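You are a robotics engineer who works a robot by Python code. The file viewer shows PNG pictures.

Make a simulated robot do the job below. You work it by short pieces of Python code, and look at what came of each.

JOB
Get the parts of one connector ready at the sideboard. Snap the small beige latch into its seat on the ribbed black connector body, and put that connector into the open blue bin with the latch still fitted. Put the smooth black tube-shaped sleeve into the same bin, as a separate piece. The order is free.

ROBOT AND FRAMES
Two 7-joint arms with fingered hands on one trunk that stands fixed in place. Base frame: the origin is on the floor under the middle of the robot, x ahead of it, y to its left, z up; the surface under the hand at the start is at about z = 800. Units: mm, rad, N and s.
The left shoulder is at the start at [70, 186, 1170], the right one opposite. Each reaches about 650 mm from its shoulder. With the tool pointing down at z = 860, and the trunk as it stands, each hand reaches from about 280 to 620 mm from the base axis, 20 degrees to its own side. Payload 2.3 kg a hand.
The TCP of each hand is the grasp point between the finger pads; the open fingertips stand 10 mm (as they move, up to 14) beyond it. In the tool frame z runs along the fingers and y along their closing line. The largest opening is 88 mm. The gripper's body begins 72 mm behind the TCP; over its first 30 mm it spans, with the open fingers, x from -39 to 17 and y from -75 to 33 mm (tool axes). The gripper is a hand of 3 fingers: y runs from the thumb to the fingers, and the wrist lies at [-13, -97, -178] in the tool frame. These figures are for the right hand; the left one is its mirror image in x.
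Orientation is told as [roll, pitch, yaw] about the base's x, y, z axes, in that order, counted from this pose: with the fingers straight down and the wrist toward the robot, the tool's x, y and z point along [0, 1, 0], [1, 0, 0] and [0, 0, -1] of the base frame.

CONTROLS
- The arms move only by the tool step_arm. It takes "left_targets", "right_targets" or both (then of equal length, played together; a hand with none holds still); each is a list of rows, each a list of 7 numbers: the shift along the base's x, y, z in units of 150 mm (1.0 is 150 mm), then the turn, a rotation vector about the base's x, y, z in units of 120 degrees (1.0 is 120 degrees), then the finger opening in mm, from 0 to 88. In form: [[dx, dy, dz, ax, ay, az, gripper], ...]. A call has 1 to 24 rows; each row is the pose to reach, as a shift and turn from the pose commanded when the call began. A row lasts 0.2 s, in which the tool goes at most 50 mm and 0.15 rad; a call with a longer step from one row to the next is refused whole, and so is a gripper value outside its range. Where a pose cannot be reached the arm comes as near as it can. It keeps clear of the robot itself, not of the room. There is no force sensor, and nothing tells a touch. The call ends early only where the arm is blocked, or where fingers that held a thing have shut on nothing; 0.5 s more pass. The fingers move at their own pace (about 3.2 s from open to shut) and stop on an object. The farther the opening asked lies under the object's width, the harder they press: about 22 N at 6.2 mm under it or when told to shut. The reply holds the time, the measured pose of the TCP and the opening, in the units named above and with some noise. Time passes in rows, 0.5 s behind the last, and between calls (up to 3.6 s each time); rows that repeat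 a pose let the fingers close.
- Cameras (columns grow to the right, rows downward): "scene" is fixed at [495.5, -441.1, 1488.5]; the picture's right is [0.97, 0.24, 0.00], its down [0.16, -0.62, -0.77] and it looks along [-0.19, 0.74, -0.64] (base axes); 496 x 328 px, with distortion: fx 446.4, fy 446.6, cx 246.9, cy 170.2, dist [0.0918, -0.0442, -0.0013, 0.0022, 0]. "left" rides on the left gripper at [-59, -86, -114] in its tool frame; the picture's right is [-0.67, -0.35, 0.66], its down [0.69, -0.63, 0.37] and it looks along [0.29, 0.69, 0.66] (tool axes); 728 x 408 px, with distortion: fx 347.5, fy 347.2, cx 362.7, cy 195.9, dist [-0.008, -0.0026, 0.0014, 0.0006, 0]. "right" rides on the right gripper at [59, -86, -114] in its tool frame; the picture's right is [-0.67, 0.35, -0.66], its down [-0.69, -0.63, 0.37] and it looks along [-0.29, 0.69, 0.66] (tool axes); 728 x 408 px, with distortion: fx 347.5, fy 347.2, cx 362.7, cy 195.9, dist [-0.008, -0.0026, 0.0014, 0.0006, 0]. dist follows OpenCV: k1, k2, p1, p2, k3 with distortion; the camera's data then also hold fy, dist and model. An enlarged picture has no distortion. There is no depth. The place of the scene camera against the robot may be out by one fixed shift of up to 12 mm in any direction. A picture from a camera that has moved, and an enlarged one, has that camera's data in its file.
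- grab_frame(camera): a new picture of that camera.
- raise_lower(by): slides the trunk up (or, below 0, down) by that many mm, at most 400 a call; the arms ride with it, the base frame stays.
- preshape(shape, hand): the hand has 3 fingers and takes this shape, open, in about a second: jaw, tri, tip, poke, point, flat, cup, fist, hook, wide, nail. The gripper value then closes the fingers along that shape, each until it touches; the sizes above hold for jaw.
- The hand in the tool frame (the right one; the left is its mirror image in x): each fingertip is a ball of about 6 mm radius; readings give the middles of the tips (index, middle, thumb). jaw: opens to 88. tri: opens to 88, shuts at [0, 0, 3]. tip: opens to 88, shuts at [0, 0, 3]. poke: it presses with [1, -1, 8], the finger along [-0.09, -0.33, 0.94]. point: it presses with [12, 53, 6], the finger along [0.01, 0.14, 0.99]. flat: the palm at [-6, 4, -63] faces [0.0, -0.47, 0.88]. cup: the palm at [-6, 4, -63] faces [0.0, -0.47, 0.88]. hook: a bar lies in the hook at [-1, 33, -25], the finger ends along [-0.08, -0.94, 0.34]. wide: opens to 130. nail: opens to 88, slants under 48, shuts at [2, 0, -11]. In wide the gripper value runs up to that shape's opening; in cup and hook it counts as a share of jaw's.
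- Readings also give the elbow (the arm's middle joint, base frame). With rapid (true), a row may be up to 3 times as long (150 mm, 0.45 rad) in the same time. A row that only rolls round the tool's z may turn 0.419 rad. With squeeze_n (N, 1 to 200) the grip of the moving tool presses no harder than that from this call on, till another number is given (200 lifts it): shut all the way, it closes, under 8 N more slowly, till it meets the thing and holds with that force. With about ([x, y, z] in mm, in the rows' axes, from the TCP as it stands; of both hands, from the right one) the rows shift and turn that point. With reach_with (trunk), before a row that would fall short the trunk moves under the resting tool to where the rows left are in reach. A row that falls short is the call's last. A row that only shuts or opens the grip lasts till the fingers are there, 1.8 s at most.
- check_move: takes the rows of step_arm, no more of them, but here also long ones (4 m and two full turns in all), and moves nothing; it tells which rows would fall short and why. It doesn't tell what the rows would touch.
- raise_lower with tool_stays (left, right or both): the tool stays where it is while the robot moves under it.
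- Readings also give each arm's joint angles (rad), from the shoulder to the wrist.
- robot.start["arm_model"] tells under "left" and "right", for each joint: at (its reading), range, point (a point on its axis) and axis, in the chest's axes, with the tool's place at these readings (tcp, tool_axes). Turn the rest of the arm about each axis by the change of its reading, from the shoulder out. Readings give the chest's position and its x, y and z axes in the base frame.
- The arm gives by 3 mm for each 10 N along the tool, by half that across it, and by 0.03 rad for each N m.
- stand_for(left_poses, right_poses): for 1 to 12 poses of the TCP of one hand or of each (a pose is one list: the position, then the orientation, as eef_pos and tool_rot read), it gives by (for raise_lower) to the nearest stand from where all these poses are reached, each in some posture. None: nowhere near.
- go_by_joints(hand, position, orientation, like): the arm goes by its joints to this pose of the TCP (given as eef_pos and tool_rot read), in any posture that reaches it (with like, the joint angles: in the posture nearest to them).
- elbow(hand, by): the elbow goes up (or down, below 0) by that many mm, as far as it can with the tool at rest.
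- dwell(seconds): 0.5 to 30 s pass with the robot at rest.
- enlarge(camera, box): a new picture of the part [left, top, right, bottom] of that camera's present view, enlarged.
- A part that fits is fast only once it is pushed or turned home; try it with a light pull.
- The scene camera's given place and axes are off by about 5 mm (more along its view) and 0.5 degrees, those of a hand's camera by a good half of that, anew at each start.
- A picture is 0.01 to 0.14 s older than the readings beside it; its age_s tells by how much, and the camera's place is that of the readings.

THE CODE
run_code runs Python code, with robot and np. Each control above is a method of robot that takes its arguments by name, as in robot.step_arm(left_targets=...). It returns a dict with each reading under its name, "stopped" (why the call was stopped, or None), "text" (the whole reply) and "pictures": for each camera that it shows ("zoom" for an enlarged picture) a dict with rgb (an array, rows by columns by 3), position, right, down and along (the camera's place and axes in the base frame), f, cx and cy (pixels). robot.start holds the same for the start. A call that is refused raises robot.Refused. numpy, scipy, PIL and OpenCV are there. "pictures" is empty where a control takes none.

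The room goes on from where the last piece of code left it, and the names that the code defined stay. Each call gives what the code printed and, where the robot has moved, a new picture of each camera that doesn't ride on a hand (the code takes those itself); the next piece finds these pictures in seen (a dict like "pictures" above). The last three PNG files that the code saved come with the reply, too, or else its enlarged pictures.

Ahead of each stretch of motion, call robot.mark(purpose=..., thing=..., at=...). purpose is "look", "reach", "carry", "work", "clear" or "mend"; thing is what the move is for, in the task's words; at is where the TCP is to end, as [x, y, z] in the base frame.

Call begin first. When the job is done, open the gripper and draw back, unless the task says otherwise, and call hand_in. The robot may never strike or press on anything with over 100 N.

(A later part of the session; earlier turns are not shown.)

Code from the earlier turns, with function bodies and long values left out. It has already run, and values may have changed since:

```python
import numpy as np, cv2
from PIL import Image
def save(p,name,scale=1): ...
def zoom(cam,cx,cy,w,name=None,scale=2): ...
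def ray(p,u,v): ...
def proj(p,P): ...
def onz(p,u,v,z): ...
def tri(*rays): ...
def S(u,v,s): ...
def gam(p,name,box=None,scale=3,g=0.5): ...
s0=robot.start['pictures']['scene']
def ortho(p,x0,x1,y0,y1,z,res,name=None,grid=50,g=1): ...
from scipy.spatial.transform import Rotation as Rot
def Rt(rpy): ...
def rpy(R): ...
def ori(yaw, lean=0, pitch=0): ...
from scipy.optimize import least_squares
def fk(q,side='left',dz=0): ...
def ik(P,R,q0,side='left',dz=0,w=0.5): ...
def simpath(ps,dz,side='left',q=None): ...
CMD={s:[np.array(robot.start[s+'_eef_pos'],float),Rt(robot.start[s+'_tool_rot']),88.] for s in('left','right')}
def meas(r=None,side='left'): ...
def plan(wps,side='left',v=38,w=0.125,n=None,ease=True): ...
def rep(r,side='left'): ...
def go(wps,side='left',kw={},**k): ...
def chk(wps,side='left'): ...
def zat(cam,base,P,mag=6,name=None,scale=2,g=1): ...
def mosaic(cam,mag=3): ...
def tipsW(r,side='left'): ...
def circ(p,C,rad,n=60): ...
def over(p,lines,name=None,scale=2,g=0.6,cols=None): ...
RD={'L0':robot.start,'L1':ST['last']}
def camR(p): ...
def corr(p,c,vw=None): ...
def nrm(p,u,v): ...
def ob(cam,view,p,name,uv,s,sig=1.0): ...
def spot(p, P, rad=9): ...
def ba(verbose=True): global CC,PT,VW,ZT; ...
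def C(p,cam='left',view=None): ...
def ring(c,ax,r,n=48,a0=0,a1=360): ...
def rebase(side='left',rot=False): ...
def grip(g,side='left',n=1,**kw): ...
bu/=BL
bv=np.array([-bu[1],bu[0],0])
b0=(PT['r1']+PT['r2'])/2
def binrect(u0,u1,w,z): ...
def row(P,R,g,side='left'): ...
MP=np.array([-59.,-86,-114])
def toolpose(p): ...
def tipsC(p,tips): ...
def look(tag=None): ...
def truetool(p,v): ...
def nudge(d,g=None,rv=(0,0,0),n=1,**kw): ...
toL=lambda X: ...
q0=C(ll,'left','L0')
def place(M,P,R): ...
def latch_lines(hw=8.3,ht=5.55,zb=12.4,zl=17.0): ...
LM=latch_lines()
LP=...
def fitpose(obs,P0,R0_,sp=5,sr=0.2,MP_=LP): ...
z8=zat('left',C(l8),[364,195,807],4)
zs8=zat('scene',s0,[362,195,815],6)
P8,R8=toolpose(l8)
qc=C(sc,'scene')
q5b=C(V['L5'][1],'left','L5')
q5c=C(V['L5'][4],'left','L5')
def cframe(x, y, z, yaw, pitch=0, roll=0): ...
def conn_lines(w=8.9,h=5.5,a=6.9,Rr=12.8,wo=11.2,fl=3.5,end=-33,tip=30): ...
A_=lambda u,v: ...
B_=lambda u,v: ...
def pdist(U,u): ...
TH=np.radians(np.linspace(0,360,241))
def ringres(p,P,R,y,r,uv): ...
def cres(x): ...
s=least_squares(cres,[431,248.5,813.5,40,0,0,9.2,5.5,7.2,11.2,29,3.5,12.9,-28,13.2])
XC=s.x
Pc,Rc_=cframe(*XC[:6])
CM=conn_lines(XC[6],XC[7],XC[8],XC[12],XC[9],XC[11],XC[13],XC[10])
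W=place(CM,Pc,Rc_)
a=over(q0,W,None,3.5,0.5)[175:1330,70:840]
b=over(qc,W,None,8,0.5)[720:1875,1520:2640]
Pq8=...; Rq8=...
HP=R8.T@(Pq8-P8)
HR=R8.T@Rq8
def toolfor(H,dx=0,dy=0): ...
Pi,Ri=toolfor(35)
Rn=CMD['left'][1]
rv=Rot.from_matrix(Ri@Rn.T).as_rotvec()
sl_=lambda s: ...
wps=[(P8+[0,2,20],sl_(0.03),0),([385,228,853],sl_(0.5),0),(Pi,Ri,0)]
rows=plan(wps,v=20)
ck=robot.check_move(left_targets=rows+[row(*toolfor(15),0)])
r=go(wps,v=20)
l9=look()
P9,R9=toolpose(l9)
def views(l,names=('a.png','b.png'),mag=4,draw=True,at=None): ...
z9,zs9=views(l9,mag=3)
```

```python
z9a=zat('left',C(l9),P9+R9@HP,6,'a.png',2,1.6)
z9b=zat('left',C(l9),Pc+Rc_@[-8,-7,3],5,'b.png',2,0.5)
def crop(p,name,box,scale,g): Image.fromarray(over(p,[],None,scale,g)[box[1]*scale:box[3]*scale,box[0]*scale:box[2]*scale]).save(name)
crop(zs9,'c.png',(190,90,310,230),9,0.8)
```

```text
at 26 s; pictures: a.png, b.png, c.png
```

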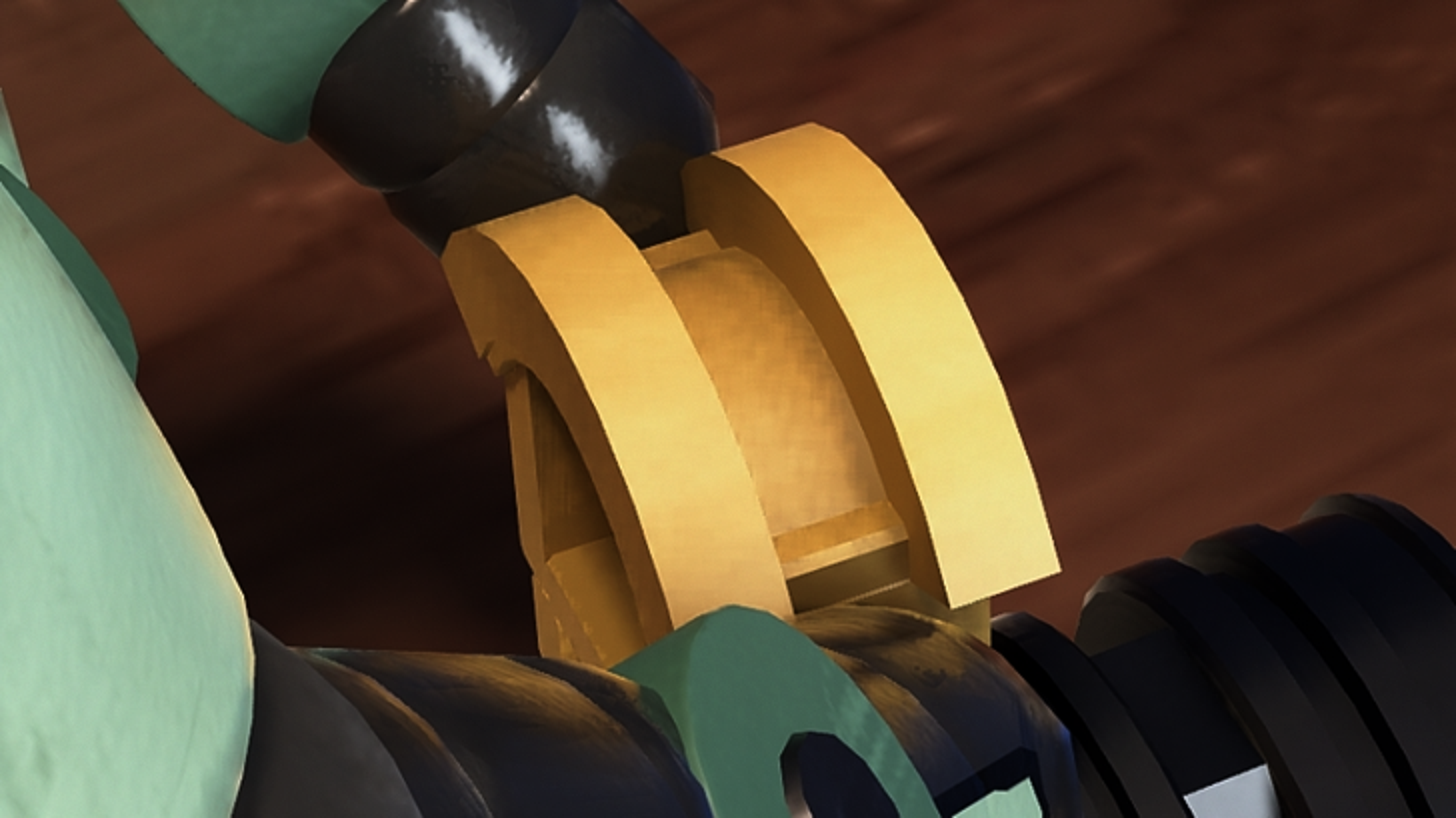

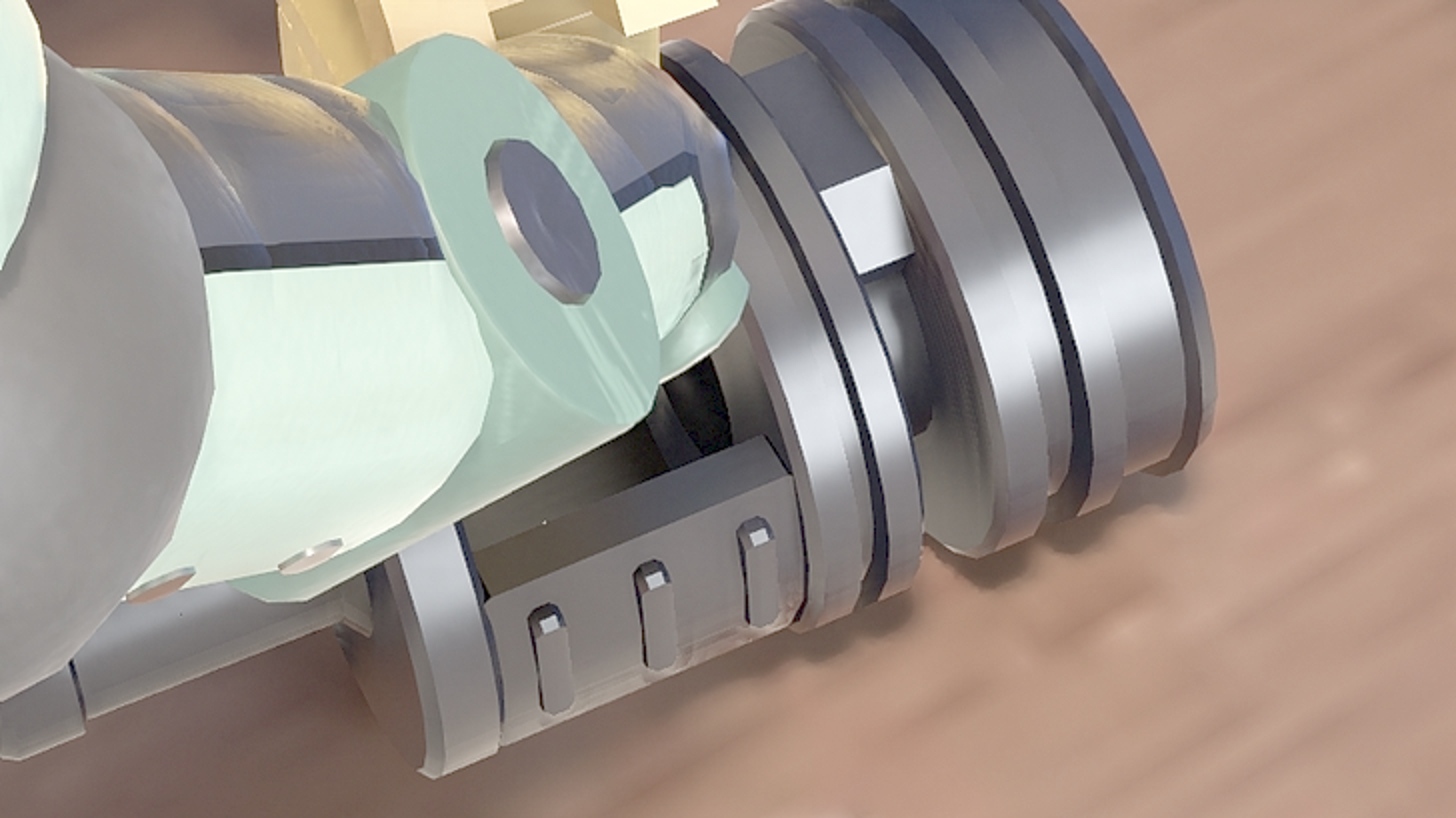

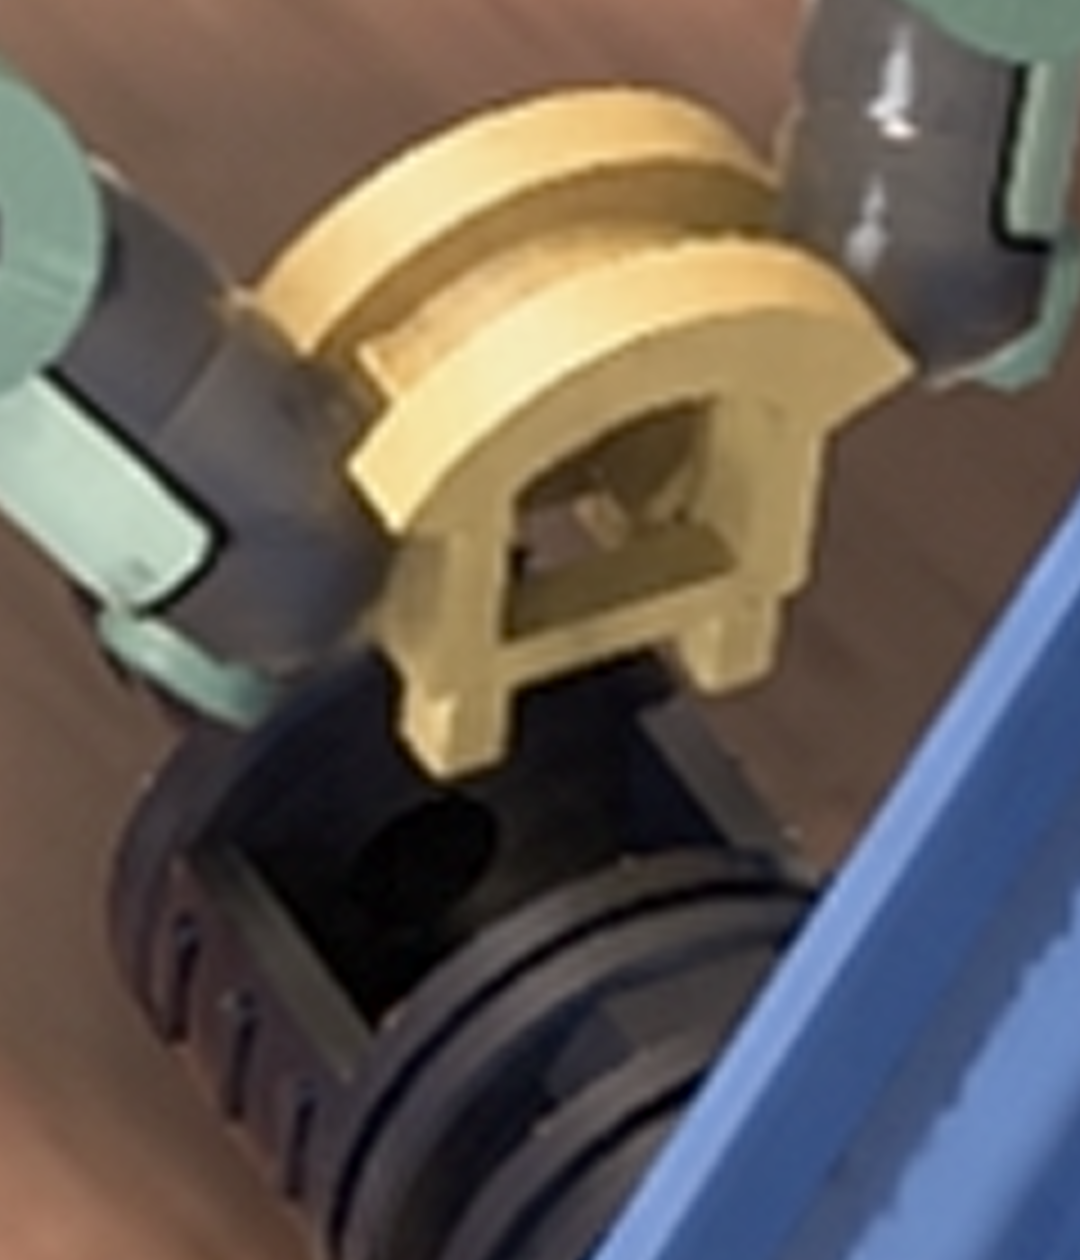

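```python
C9=lambda u,v:((u+.5)/9-.5+190,(v+.5)/9-.5+90)
Pl9,Rl9=P9+R9@HP,R9@HR; qs9=C(zs9,'scene')
def jres(x):
    e=list(cres(x[:15])); vw=x[15:21]; P,R=cframe(*x[:6]); w,h,a,wo,tip,fl,Rr,end,Re=x[6:15]
    qa=corr(z9a,CC['left'],vw); qb=corr(z9b,CC['left'],vw)
    LPo=Pl9+x[21:24]; LR=Rot.from_rotvec(x[24:27]).as_matrix()@Rl9
    for k,uv in {'capR':(441,260),'capR2':(681,176),'capL2':(952,607),'capL3':(1060,571),'winR':(547,560)}.items(): e+=list((proj(qa,LPo+LR@LP[k])[0]-S(*uv,2))*0.8)
    for k,uv in {'capR3':(916,368),'capL3':(397,531),'capL2':(348,467),'capL1':(305,357),'winL3':(500,642),'winR3':(737,572)}.items():
        if k!='capL1': e+=list((proj(qs9,LPo+LR@LP[k])[0]-C9(*uv))*2)
    for X,uv in (((-w,-a,h),(765,435)),((-wo,-a,h),(790,474))): e+=list((proj(qb,P+R@X)[0]-S(*uv,2))*0.6)
    for xx,uv in ((-w,(474,553)),(-wo,(490,598))): e+=[0.6*pdist(proj(qb,np.array([[xx,-20,h],[xx,20,h]])@R.T+P),np.array(S(*uv,2)))]
    e+=list(0.4*np.array(ringres(qb,P,R,-a-.3,Rr-.2,[S(*u,2) for u in((745,310),(775,400),(797,490),(806,560))])))
    e+=list(0.4*np.array(ringres(qb,P,R,a+.2,Rr-.2,[S(*u,2) for u in((457,522),(482,590),(498,680))])))
    e+=list(0.4*np.array(ringres(qb,P,R,end,Re,[S(*u,2) for u in((1060,0),(1130,110),(1185,240),(1215,370))])))
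    return np.r_[e,vw[:3]/1.2,vw[3:]/0.003,x[21:24]/3,x[24:27]/0.05]
s=least_squares(jres,np.r_[XC,np.zeros(12)],x_scale=np.r_[np.ones(18),[.01]*3,1,1,1,[.02]*3]); x=s.x
print(x[:15]); print('cam',x[15:18],np.degrees(x[18:21]),'latch',x[21:24],np.degrees(x[24:27])); print(s.fun[61:].round(1))
XC=x[:15]; Pc,Rc_=cframe(*XC[:6]); CM=conn_lines(XC[6],XC[7],XC[8],XC[12],XC[9],XC[11],XC[13],XC[10])
LPo=Pl9+x[21:24]; LR=Rot.from_rotvec(x[24:27]).as_matrix()@Rl9; vw9=x[15:21]
def rel(LPo,LR):
    o=Rc_.T@(LPo-Pc); rv=np.degrees(Rot.from_matrix(Rc_.T@LR@np.diag([1,-1,-1.])).as_rotvec())
    print('latch origin in seat frame',o,'leg tips',Rc_.T@(LPo+LR@[0,0,17]-Pc),'rot',rv); return o,rv
rel(LPo,LR)
W=place(LM,LPo,LR); W2=place(CM,Pc,Rc_); cols=[(255,0,0)]*len(W)+[(0,255,0)]*len(W2)
over(corr(z9,CC['left'],vw9),W+W2,'a.png',2,0.65,cols); Image.fromarray(over(qs9,W+W2,None,9,0.65,cols)[810:2070,1710:2790]).save('b.png')
```

```text
[430.85 249.01 813.7   38.48  -0.07   0.21   9.26   4.83   7.35  11.43
  28.94   3.74  12.83 -27.86  12.96]
cam [ 2.24  1.09 -1.18] [ 0.08 -0.03  0.04] latch [1.36 0.68 0.12] [ 2.11  0.45 -0.37]
[ 1.  -1.8 -2.3  3.1  0.2  0.4  0.5 -0.2  0.9 -1.2 -0.4 -0.1 -0.6 -0.8
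  0.  -1.  -0.5  1.3  1.5 -0.1  0.3 -0.2 -0.1 -0.5 -0.2  0.6  0.3 -0.4
 -1.  -1.3  0.6  1.4  0.5  0.6  0.1 -0.2  0.1  1.9  0.9 -1.   0.4 -0.2
  0.2  0.5  0.2  0.   0.7  0.2 -0.1]
latch origin in seat frame [ 1.02  0.75 33.85] leg tips [ 1.08  1.36 16.87] rot [ 2.04 -0.19 -0.28]
at 26 s; pictures: a.png, b.png
```

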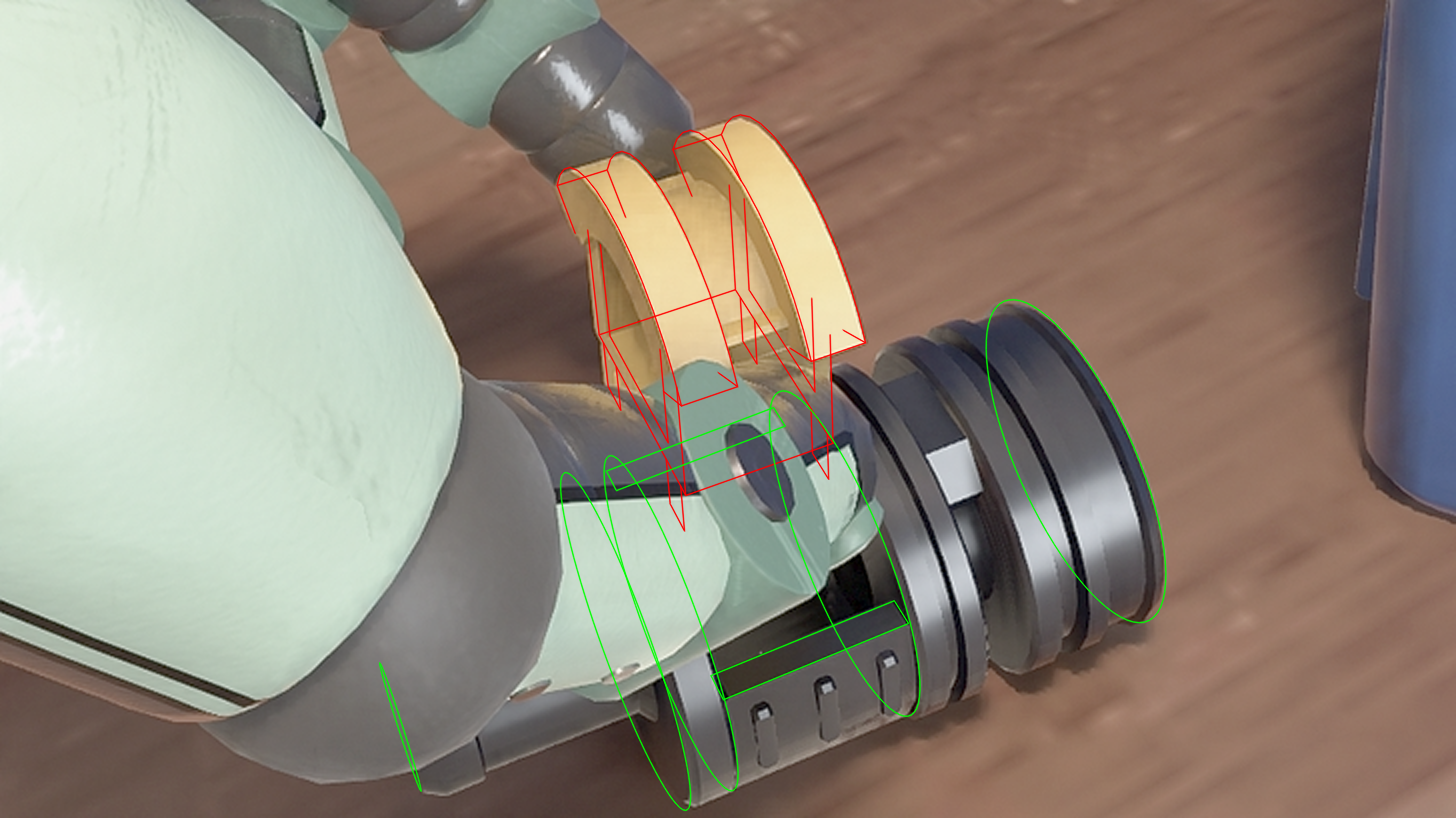

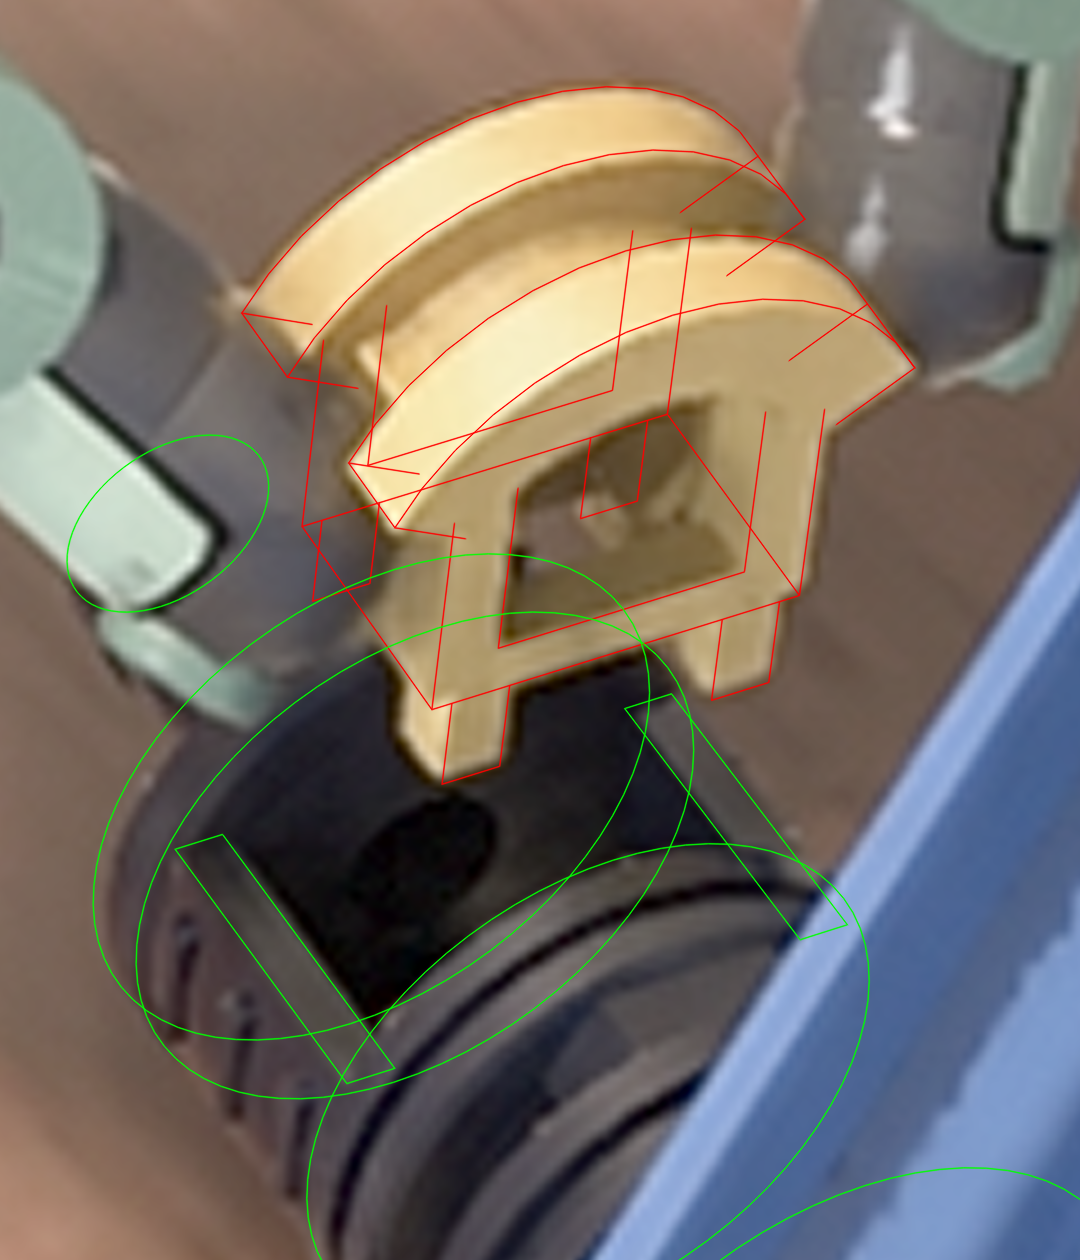

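```python
r=nudge(Rc_@[-0.8,-0.8,-9.8],rv=Rc_@[-1.2,0,0],n=3); RD['L10']=r
l10=look(); P10,R10=toolpose(l10)
def track(pa,pb,X,half=25,search=60,Xb=None):
    # where the patch round world point X in picture pa lies in pb
    ua=proj(pa,X)[0]; ub=proj(pb,X if Xb is None else Xb)[0]
    sca=(pb['f']/((np.array(X if Xb is None else Xb)-pb['position'])@pb['along']))/(pa['f']/((X-pa['position'])@pa['along']))
    g=lambda p:np.sqrt(np.asarray(p['rgb']).astype(np.float32))
    Ma=np.array([[1/sca,0,ua[0]-half/sca],[0,1/sca,ua[1]-half/sca]])
    T_=cv2.warpAffine(g(pa),Ma,(2*half+1,)*2,flags=cv2.INTER_CUBIC|cv2.WARP_INVERSE_MAP)
    n=half+search; I=cv2.warpAffine(g(pb),np.array([[1,0,ub[0]-n],[0,1,ub[1]-n]]),(2*n+1,)*2,flags=cv2.INTER_CUBIC|cv2.WARP_INVERSE_MAP)
    m=cv2.matchTemplate(I,T_,cv2.TM_CCOEFF_NORMED); j,i=np.unravel_index(m[1:-1,1:-1].argmax(),m[1:-1,1:-1].shape); i+=1;j+=1
    di=0.5*(m[j,i-1]-m[j,i+1])/(m[j,i-1]-2*m[j,i]+m[j,i+1]); dj=0.5*(m[j-1,i]-m[j+1,i])/(m[j-1,i]-2*m[j,i]+m[j+1,i])
    return ub+[i+di-search,j+dj-search],m[j,i]
q9a=corr(z9a,CC['left'],vw9); q9b=corr(z9b,CC['left'],vw9)
HP=toolpose(corr(l9,np.zeros(6),vw9))[1].T@(LPo-toolpose(corr(l9,np.zeros(6),vw9))[0]); HR=toolpose(corr(l9,np.zeros(6),vw9))[1].T@LR
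LPo9,LR9,Pc9,Rc9=LPo.copy(),LR.copy(),Pc.copy(),Rc_.copy()
def measure(l):
    P,R=toolpose(corr(l,np.zeros(6),vw9)); Lp,Lr=P+R@HP,R@HR
    za=zat('left',corr(l,CC['left'],vw9),Lp,6); zb=zat('left',corr(l,CC['left'],vw9),Pc+Rc_@[-4,-7,6],4); zs=zat('scene',C(s0,'scene'),Pc9+[0,0,18],6); qs=C(zs,'scene')
    qa=corr(za,CC['left'],vw9); qb=corr(zb,CC['left'],vw9)
    for k in('capR','capL3','capL2'):
        uv,m=track(q9a,qa,LPo9+LR9@LP[k],25,30,Lp+Lr@LP[k]); print('in-hand',k,uv-proj(qa,Lp+Lr@LP[k])[0],round(float(m),2))
    for X in((-10,-12,6),(0,-14,12)):
        uv,m=track(qs9,qs,Pc9+Rc9@X,9,12); print('conn in scene',uv-proj(qs,Pc9+Rc9@X)[0],round(float(m),2))
    ob1=[(Pc9+Rc9@X,)+track(q9b,qb,Pc9+Rc9@X,22,45) for X in((-5,-16,10),(-12.5,-19,-3),(-12.5,-27,-1),(-12,-5,2))]
    ob2=[(np.array(X),)+track(qs9,qs,LPo9+LR9@X,12,14,Lp+Lr@X) for X in((0,2.6,-6),(6,6.5,-3),(-6,6.5,-3))]
    print([round(float(o[2]),2) for o in ob1+ob2])
    def f(d):
        q=corr(zb,CC['left'],vw9+np.r_[d,0,0,0])
        return np.r_[np.ravel([(proj(q,X)[0]-uv)*0.4 for X,uv,m in ob1 if m>.7]),np.ravel([(proj(qs,Lp+d+Lr@X)[0]-uv)*2 for X,uv,m in ob2 if m>.7])]
    s=least_squares(f,np.zeros(3),loss='soft_l1'); print('d',s.x,s.fun.round(1)); Lp=Lp+s.x
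    W=place(LM,Lp,Lr); W2=place(CM,Pc,Rc_); cols=[(255,0,0)]*len(W)+[(0,255,0)]*len(W2)
    qb=corr(zb,CC['left'],vw9+np.r_[s.x,0,0,0])
    over(qb,W+W2,'a.png',2,0.65,cols)
    Image.fromarray(np.hstack([over(qs,L_,None,7,0.65,cols)[700:1680,1260:2170] for L_ in([],W+W2)])).save('b.png')
    rel(Lp,Lr); return Lp,Lr,qb,qs
M10=measure(l10)
```

```text
t 27.2 stopped None pos [428.3 252.2 835.1] err [-1.74  1.61 -2.72] roterr [-0.06  0.14  0.19] gap 19.6
  q [1.552, 0.714, 0.222, 1.806, -0.532, 1.171, 0.494] elbow [245.5, 330.7, 1144.4] chest [5.0, 3.4, 1170.0] tips [[0.4, 15.2, 3.2], [7.4, -2.4, -45.5], [-0.2, -14.8, 2.1]]
tool(cam) [429.89 252.54 835.84] minus cmd [-0.15  1.95 -1.99] rot [0.13 0.29 0.07]
in-hand capR [ 0.2  -0.24] 0.94
in-hand capL3 [-0.   -0.04] 0.89
in-hand capL2 [-0.08 -0.14] 0.93
conn in scene [0.03 0.01] 0.99
conn in scene [0.   0.04] 1.0
[0.98, 0.92, 0.96, 0.45, 0.99, 0.97, 0.94]
d [-0.9  -2.3   0.51] [-0.4  0.3  0.2 -0.7 -0.1 -0.2  1.  -0.4 -0.3 -0.2 -0.2  0.4]
latch origin in seat frame [ 0.09 -0.65 23.86] leg tips [ 0.12 -0.37  6.87] rot [ 0.96 -0.11 -0.32]
at 27 s; pictures: scene, a.png, b.png
```

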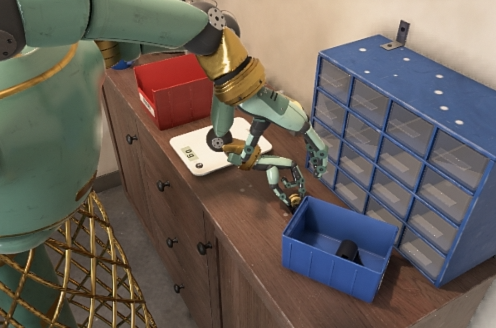

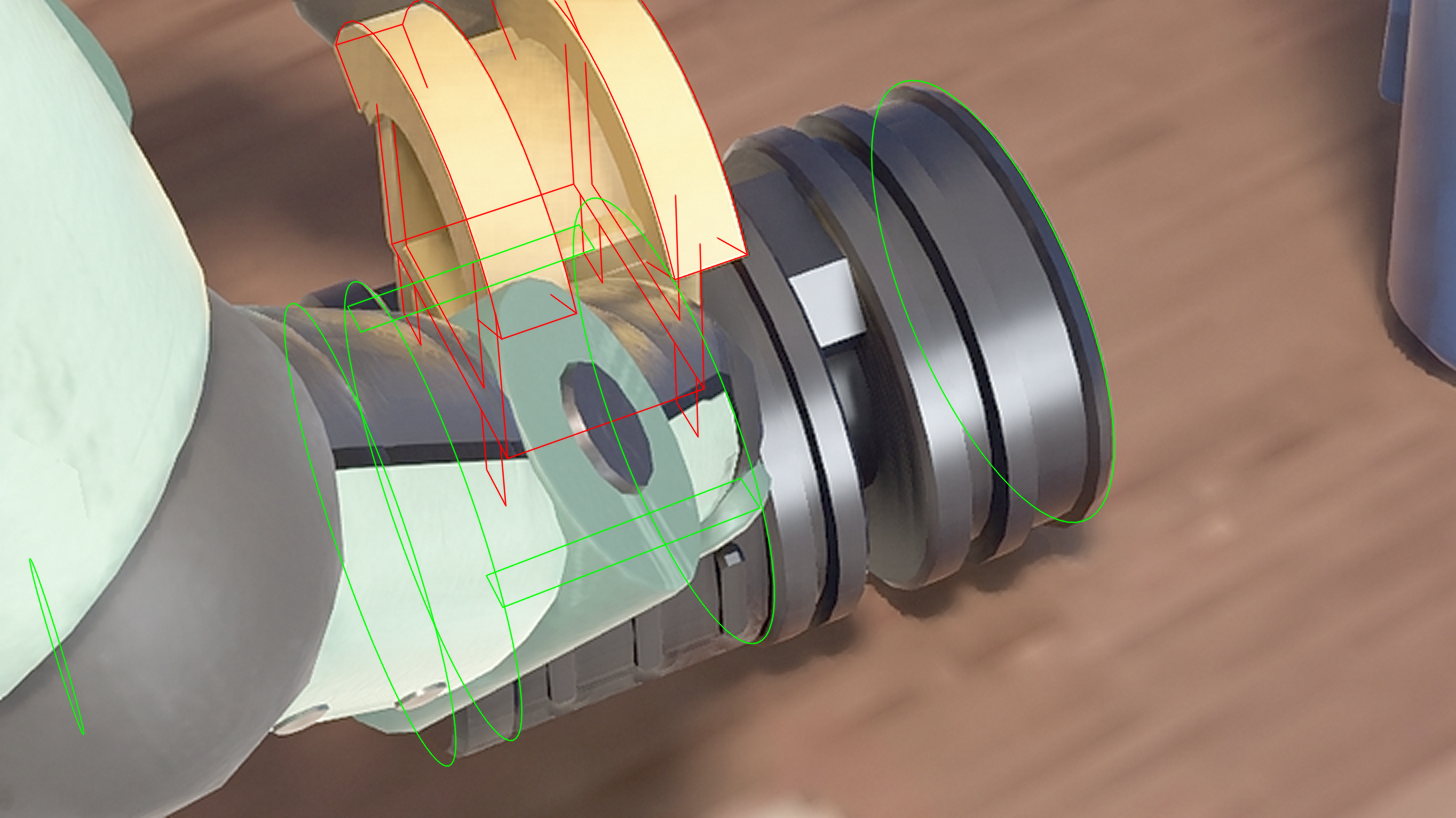

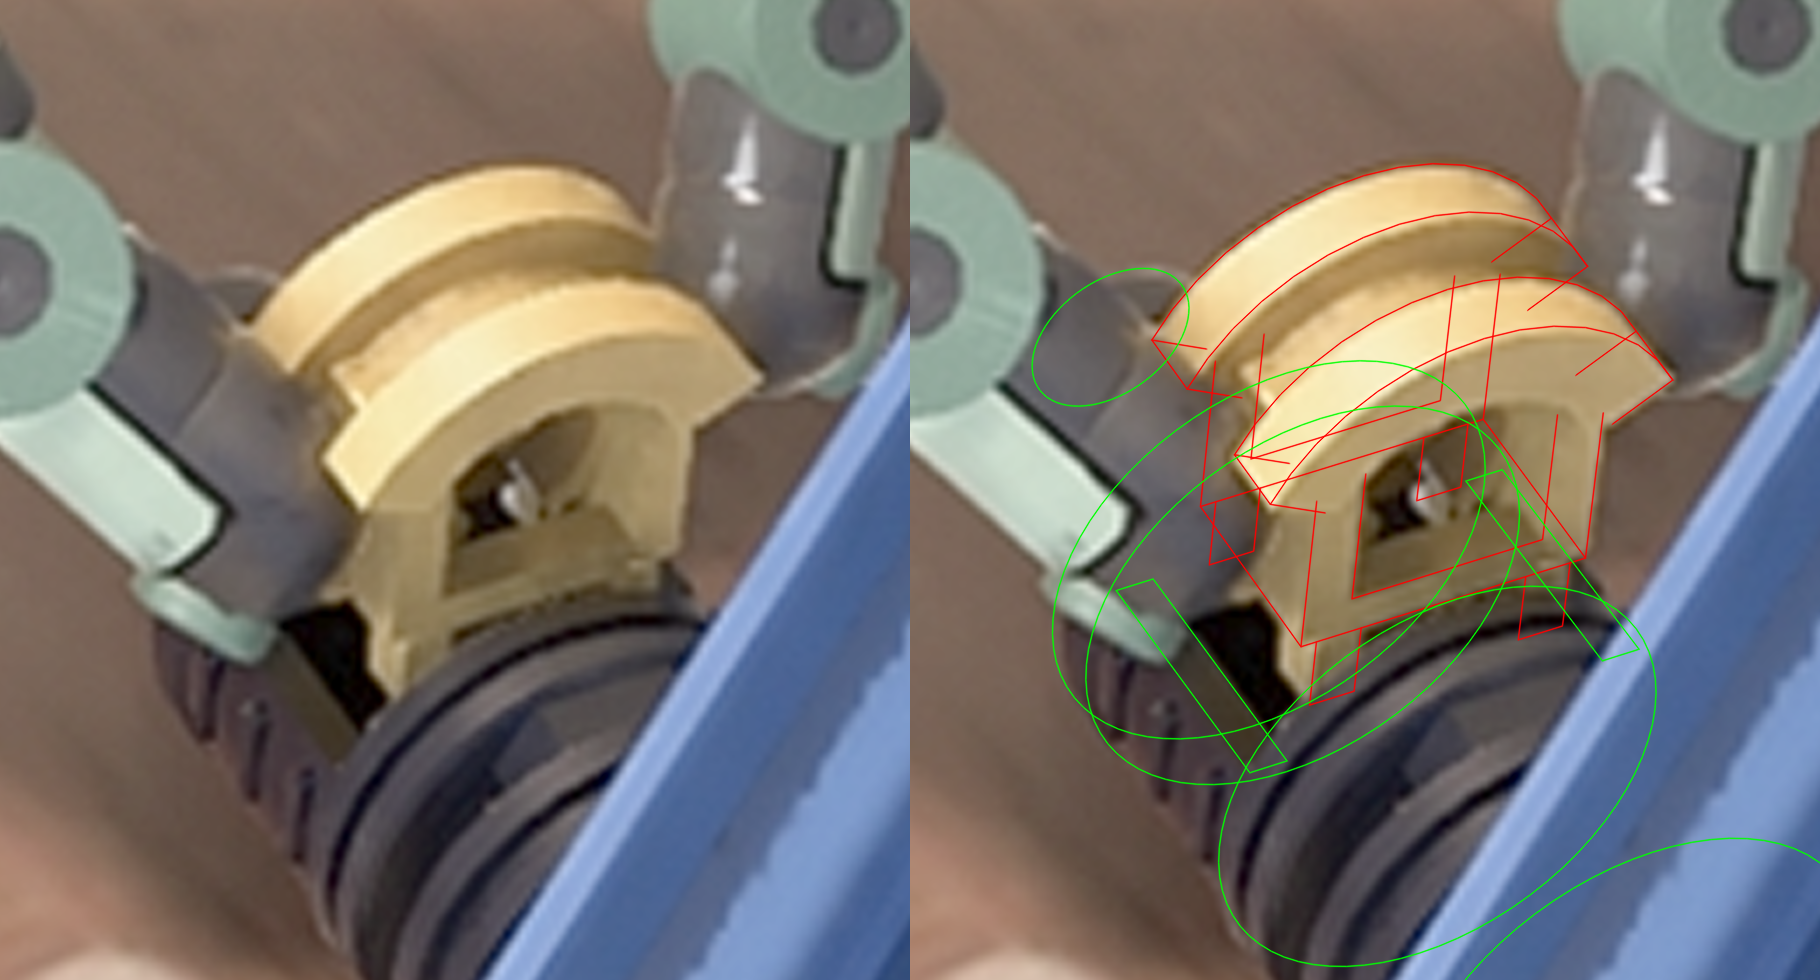

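```python
r=nudge(Rc_@[-0.2,0.4,-7.3],n=3); RD['L11']=r
l11=look(); M11=measure(l11)
```

```text
t 28.1 stopped None pos [427.9 251.3 829.5] err [-1.72  0.54 -1.02] roterr [0.04 0.29 0.28] gap 19.6
  q [1.517, 0.702, 0.236, 1.78, -0.531, 1.178, 0.503] elbow [246.3, 330.1, 1141.3] chest [5.1, 3.4, 1170.0] tips [[0.4, 15.2, 3.2], [7.4, -2.4, -45.5], [-0.2, -14.8, 2.1]]
tool(cam) [428.13 251.09 829.22] minus cmd [-1.49  0.33 -1.3 ] rot [0.   0.25 0.11]
in-hand capR [ 0.37 -0.7 ] 0.88
in-hand capL3 [0.01 0.03] 0.87
in-hand capL2 [-0.14 -0.15] 0.91
conn in scene [-0.03 -0.07] 0.98
conn in scene [-0.05 -0.  ] 0.99
[0.97, 0.88, 0.96, 0.34, 0.97, 0.94, 0.96]
d [ 0.17 -1.22  0.52] [-0.4  0.6  0.4 -1.1 -0.1 -0.1  2.4 -0.9  0.1 -0.1 -1.6  0.8]
latch origin in seat frame [-0.65 -0.51 17.26] leg tips [-0.63 -0.26  0.26] rot [ 0.84 -0.06 -0.28]
at 28 s; pictures: scene, a.png, b.png
```

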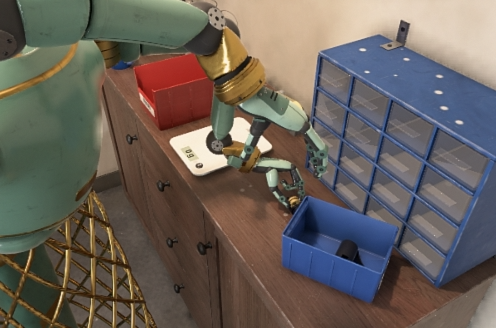

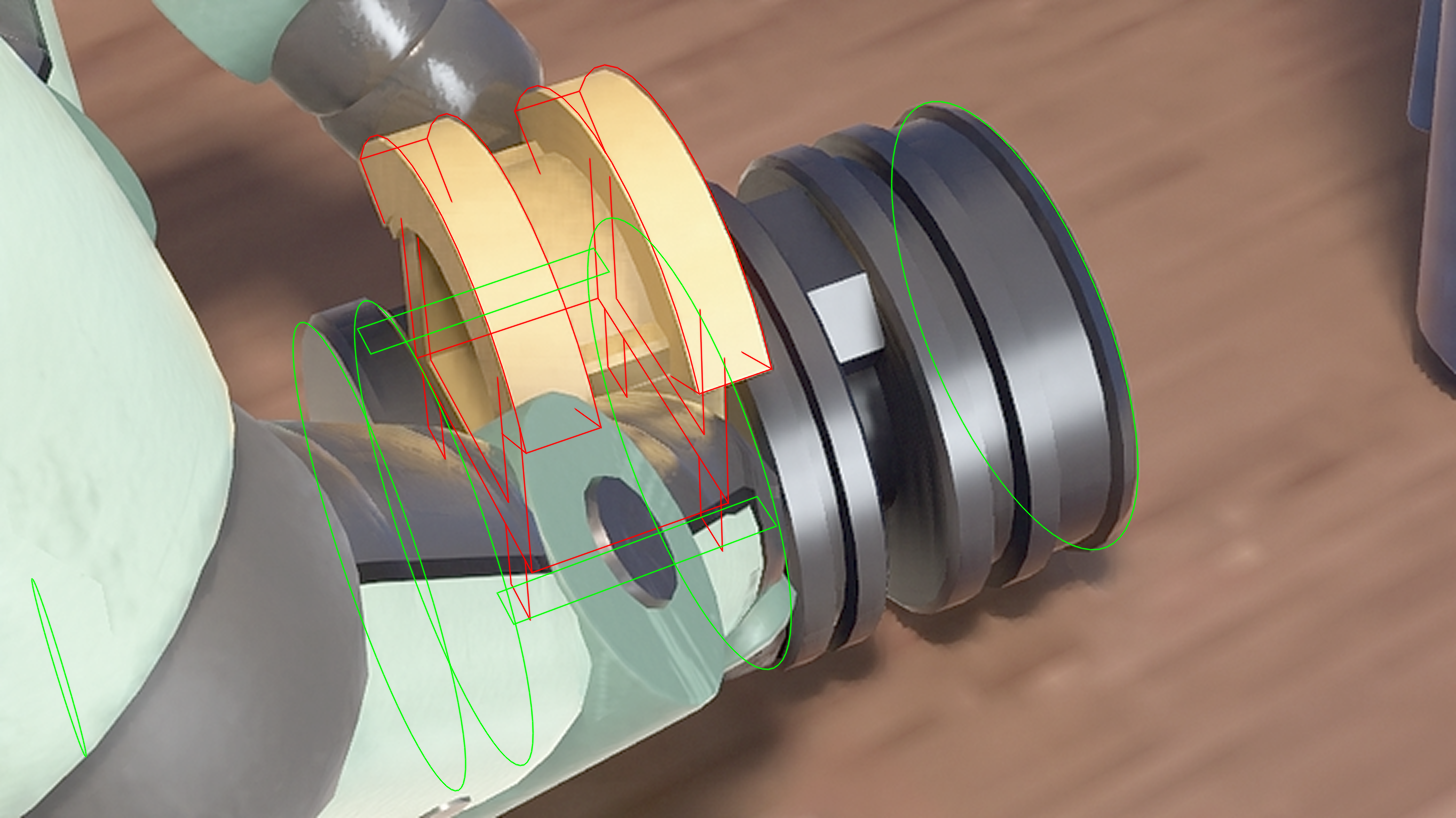

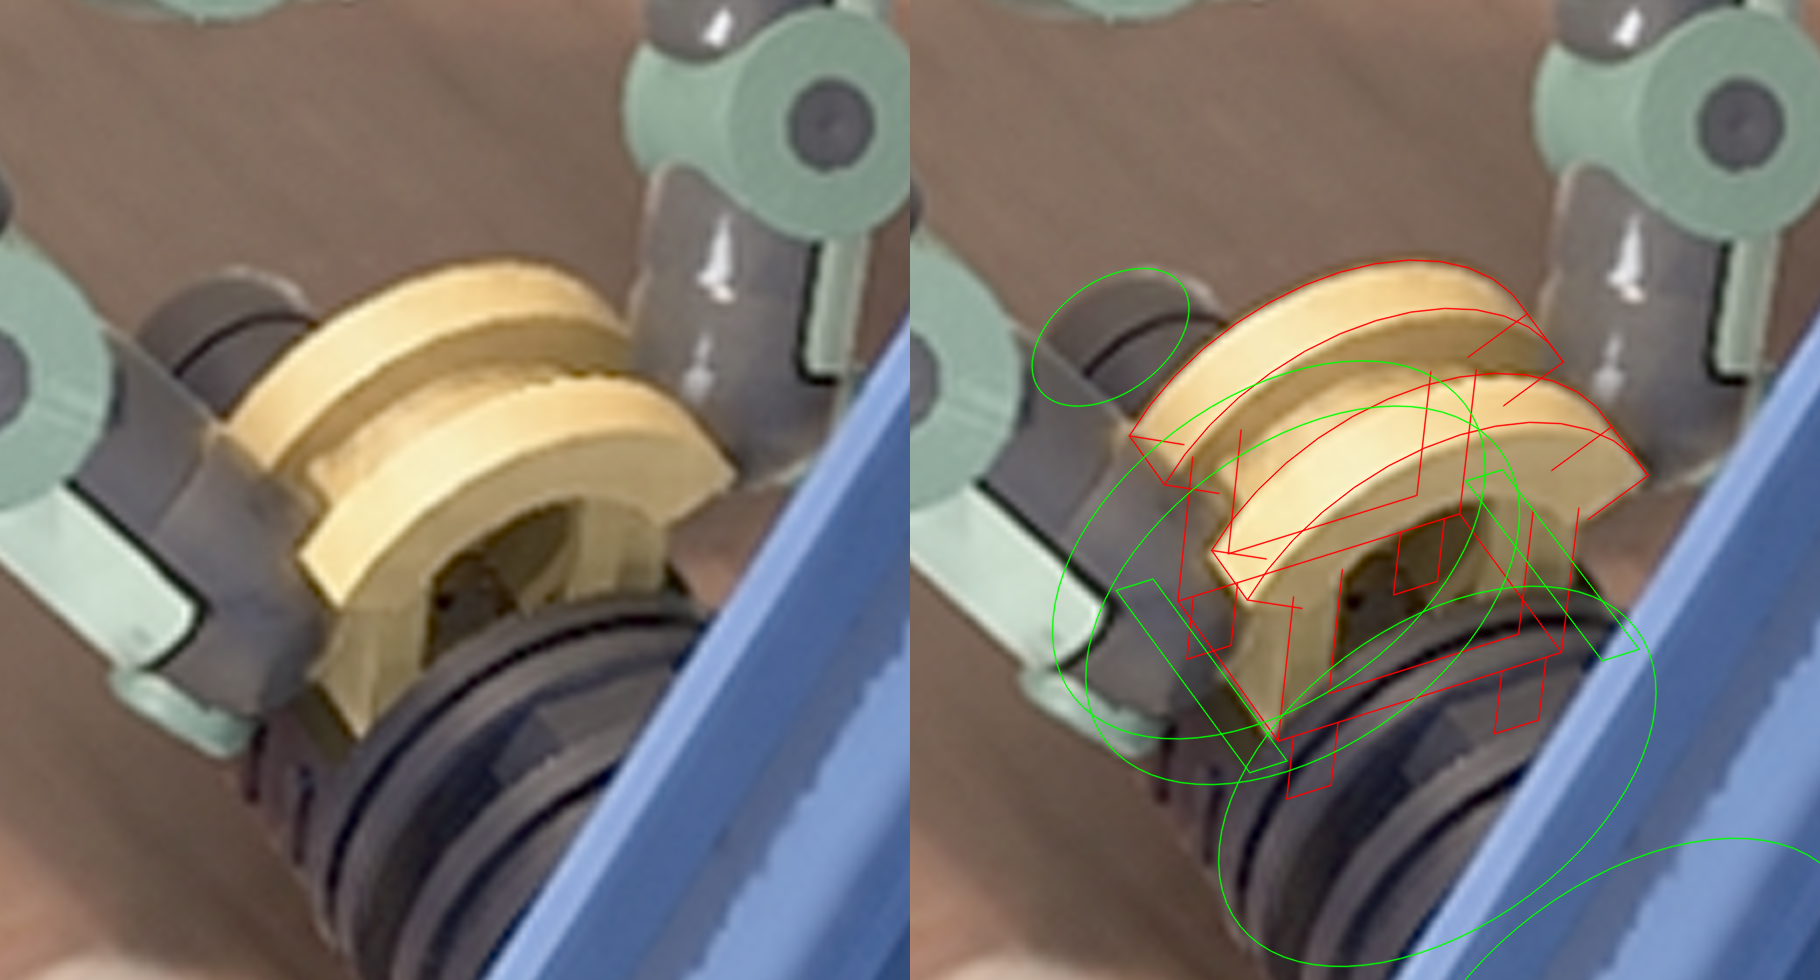

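```python
r=nudge(Rc_@[0.6,0.3,-1.2],n=1); RD['L12']=r
l12=look(); M12=measure(l12)
```

```text
t 28.7 stopped None pos [427.8 251.2 828.4] err [-2.1  -0.16 -0.92] roterr [0.13 0.36 0.25] gap 19.6
  q [1.513, 0.702, 0.236, 1.772, -0.534, 1.173, 0.508] elbow [242.0, 332.0, 1136.4] chest [4.8, 3.2, 1170.1] tips [[0.4, 15.2, 3.2], [7.4, -2.4, -45.5], [-0.2, -14.8, 2.1]]
tool(cam) [429.59 251.23 828.19] minus cmd [-0.31 -0.13 -1.13] rot [-0.07  0.24  0.2 ]
in-hand capR [ 0.37 -0.85] 0.86
in-hand capL3 [-0.09 -0.48] 0.87
in-hand capL2 [-0.07 -0.72] 0.91
conn in scene [-0.14 -0.28] 0.96
conn in scene [ 0.75 -0.9 ] 0.96
[0.97, 0.88, 0.96, 0.28, 0.98, 0.93, 0.97]
d [-1.15 -0.9   0.92] [-0.2  0.8  0.7 -0.1  0.3  0.9 -0.7  0.2  0.6  0.  -0.7  0.5]
latch origin in seat frame [-0.25 -0.23 16.63] leg tips [-0.24  0.   -0.36] rot [ 0.77 -0.03 -0.19]
at 29 s; pictures: scene, a.png, b.png
```

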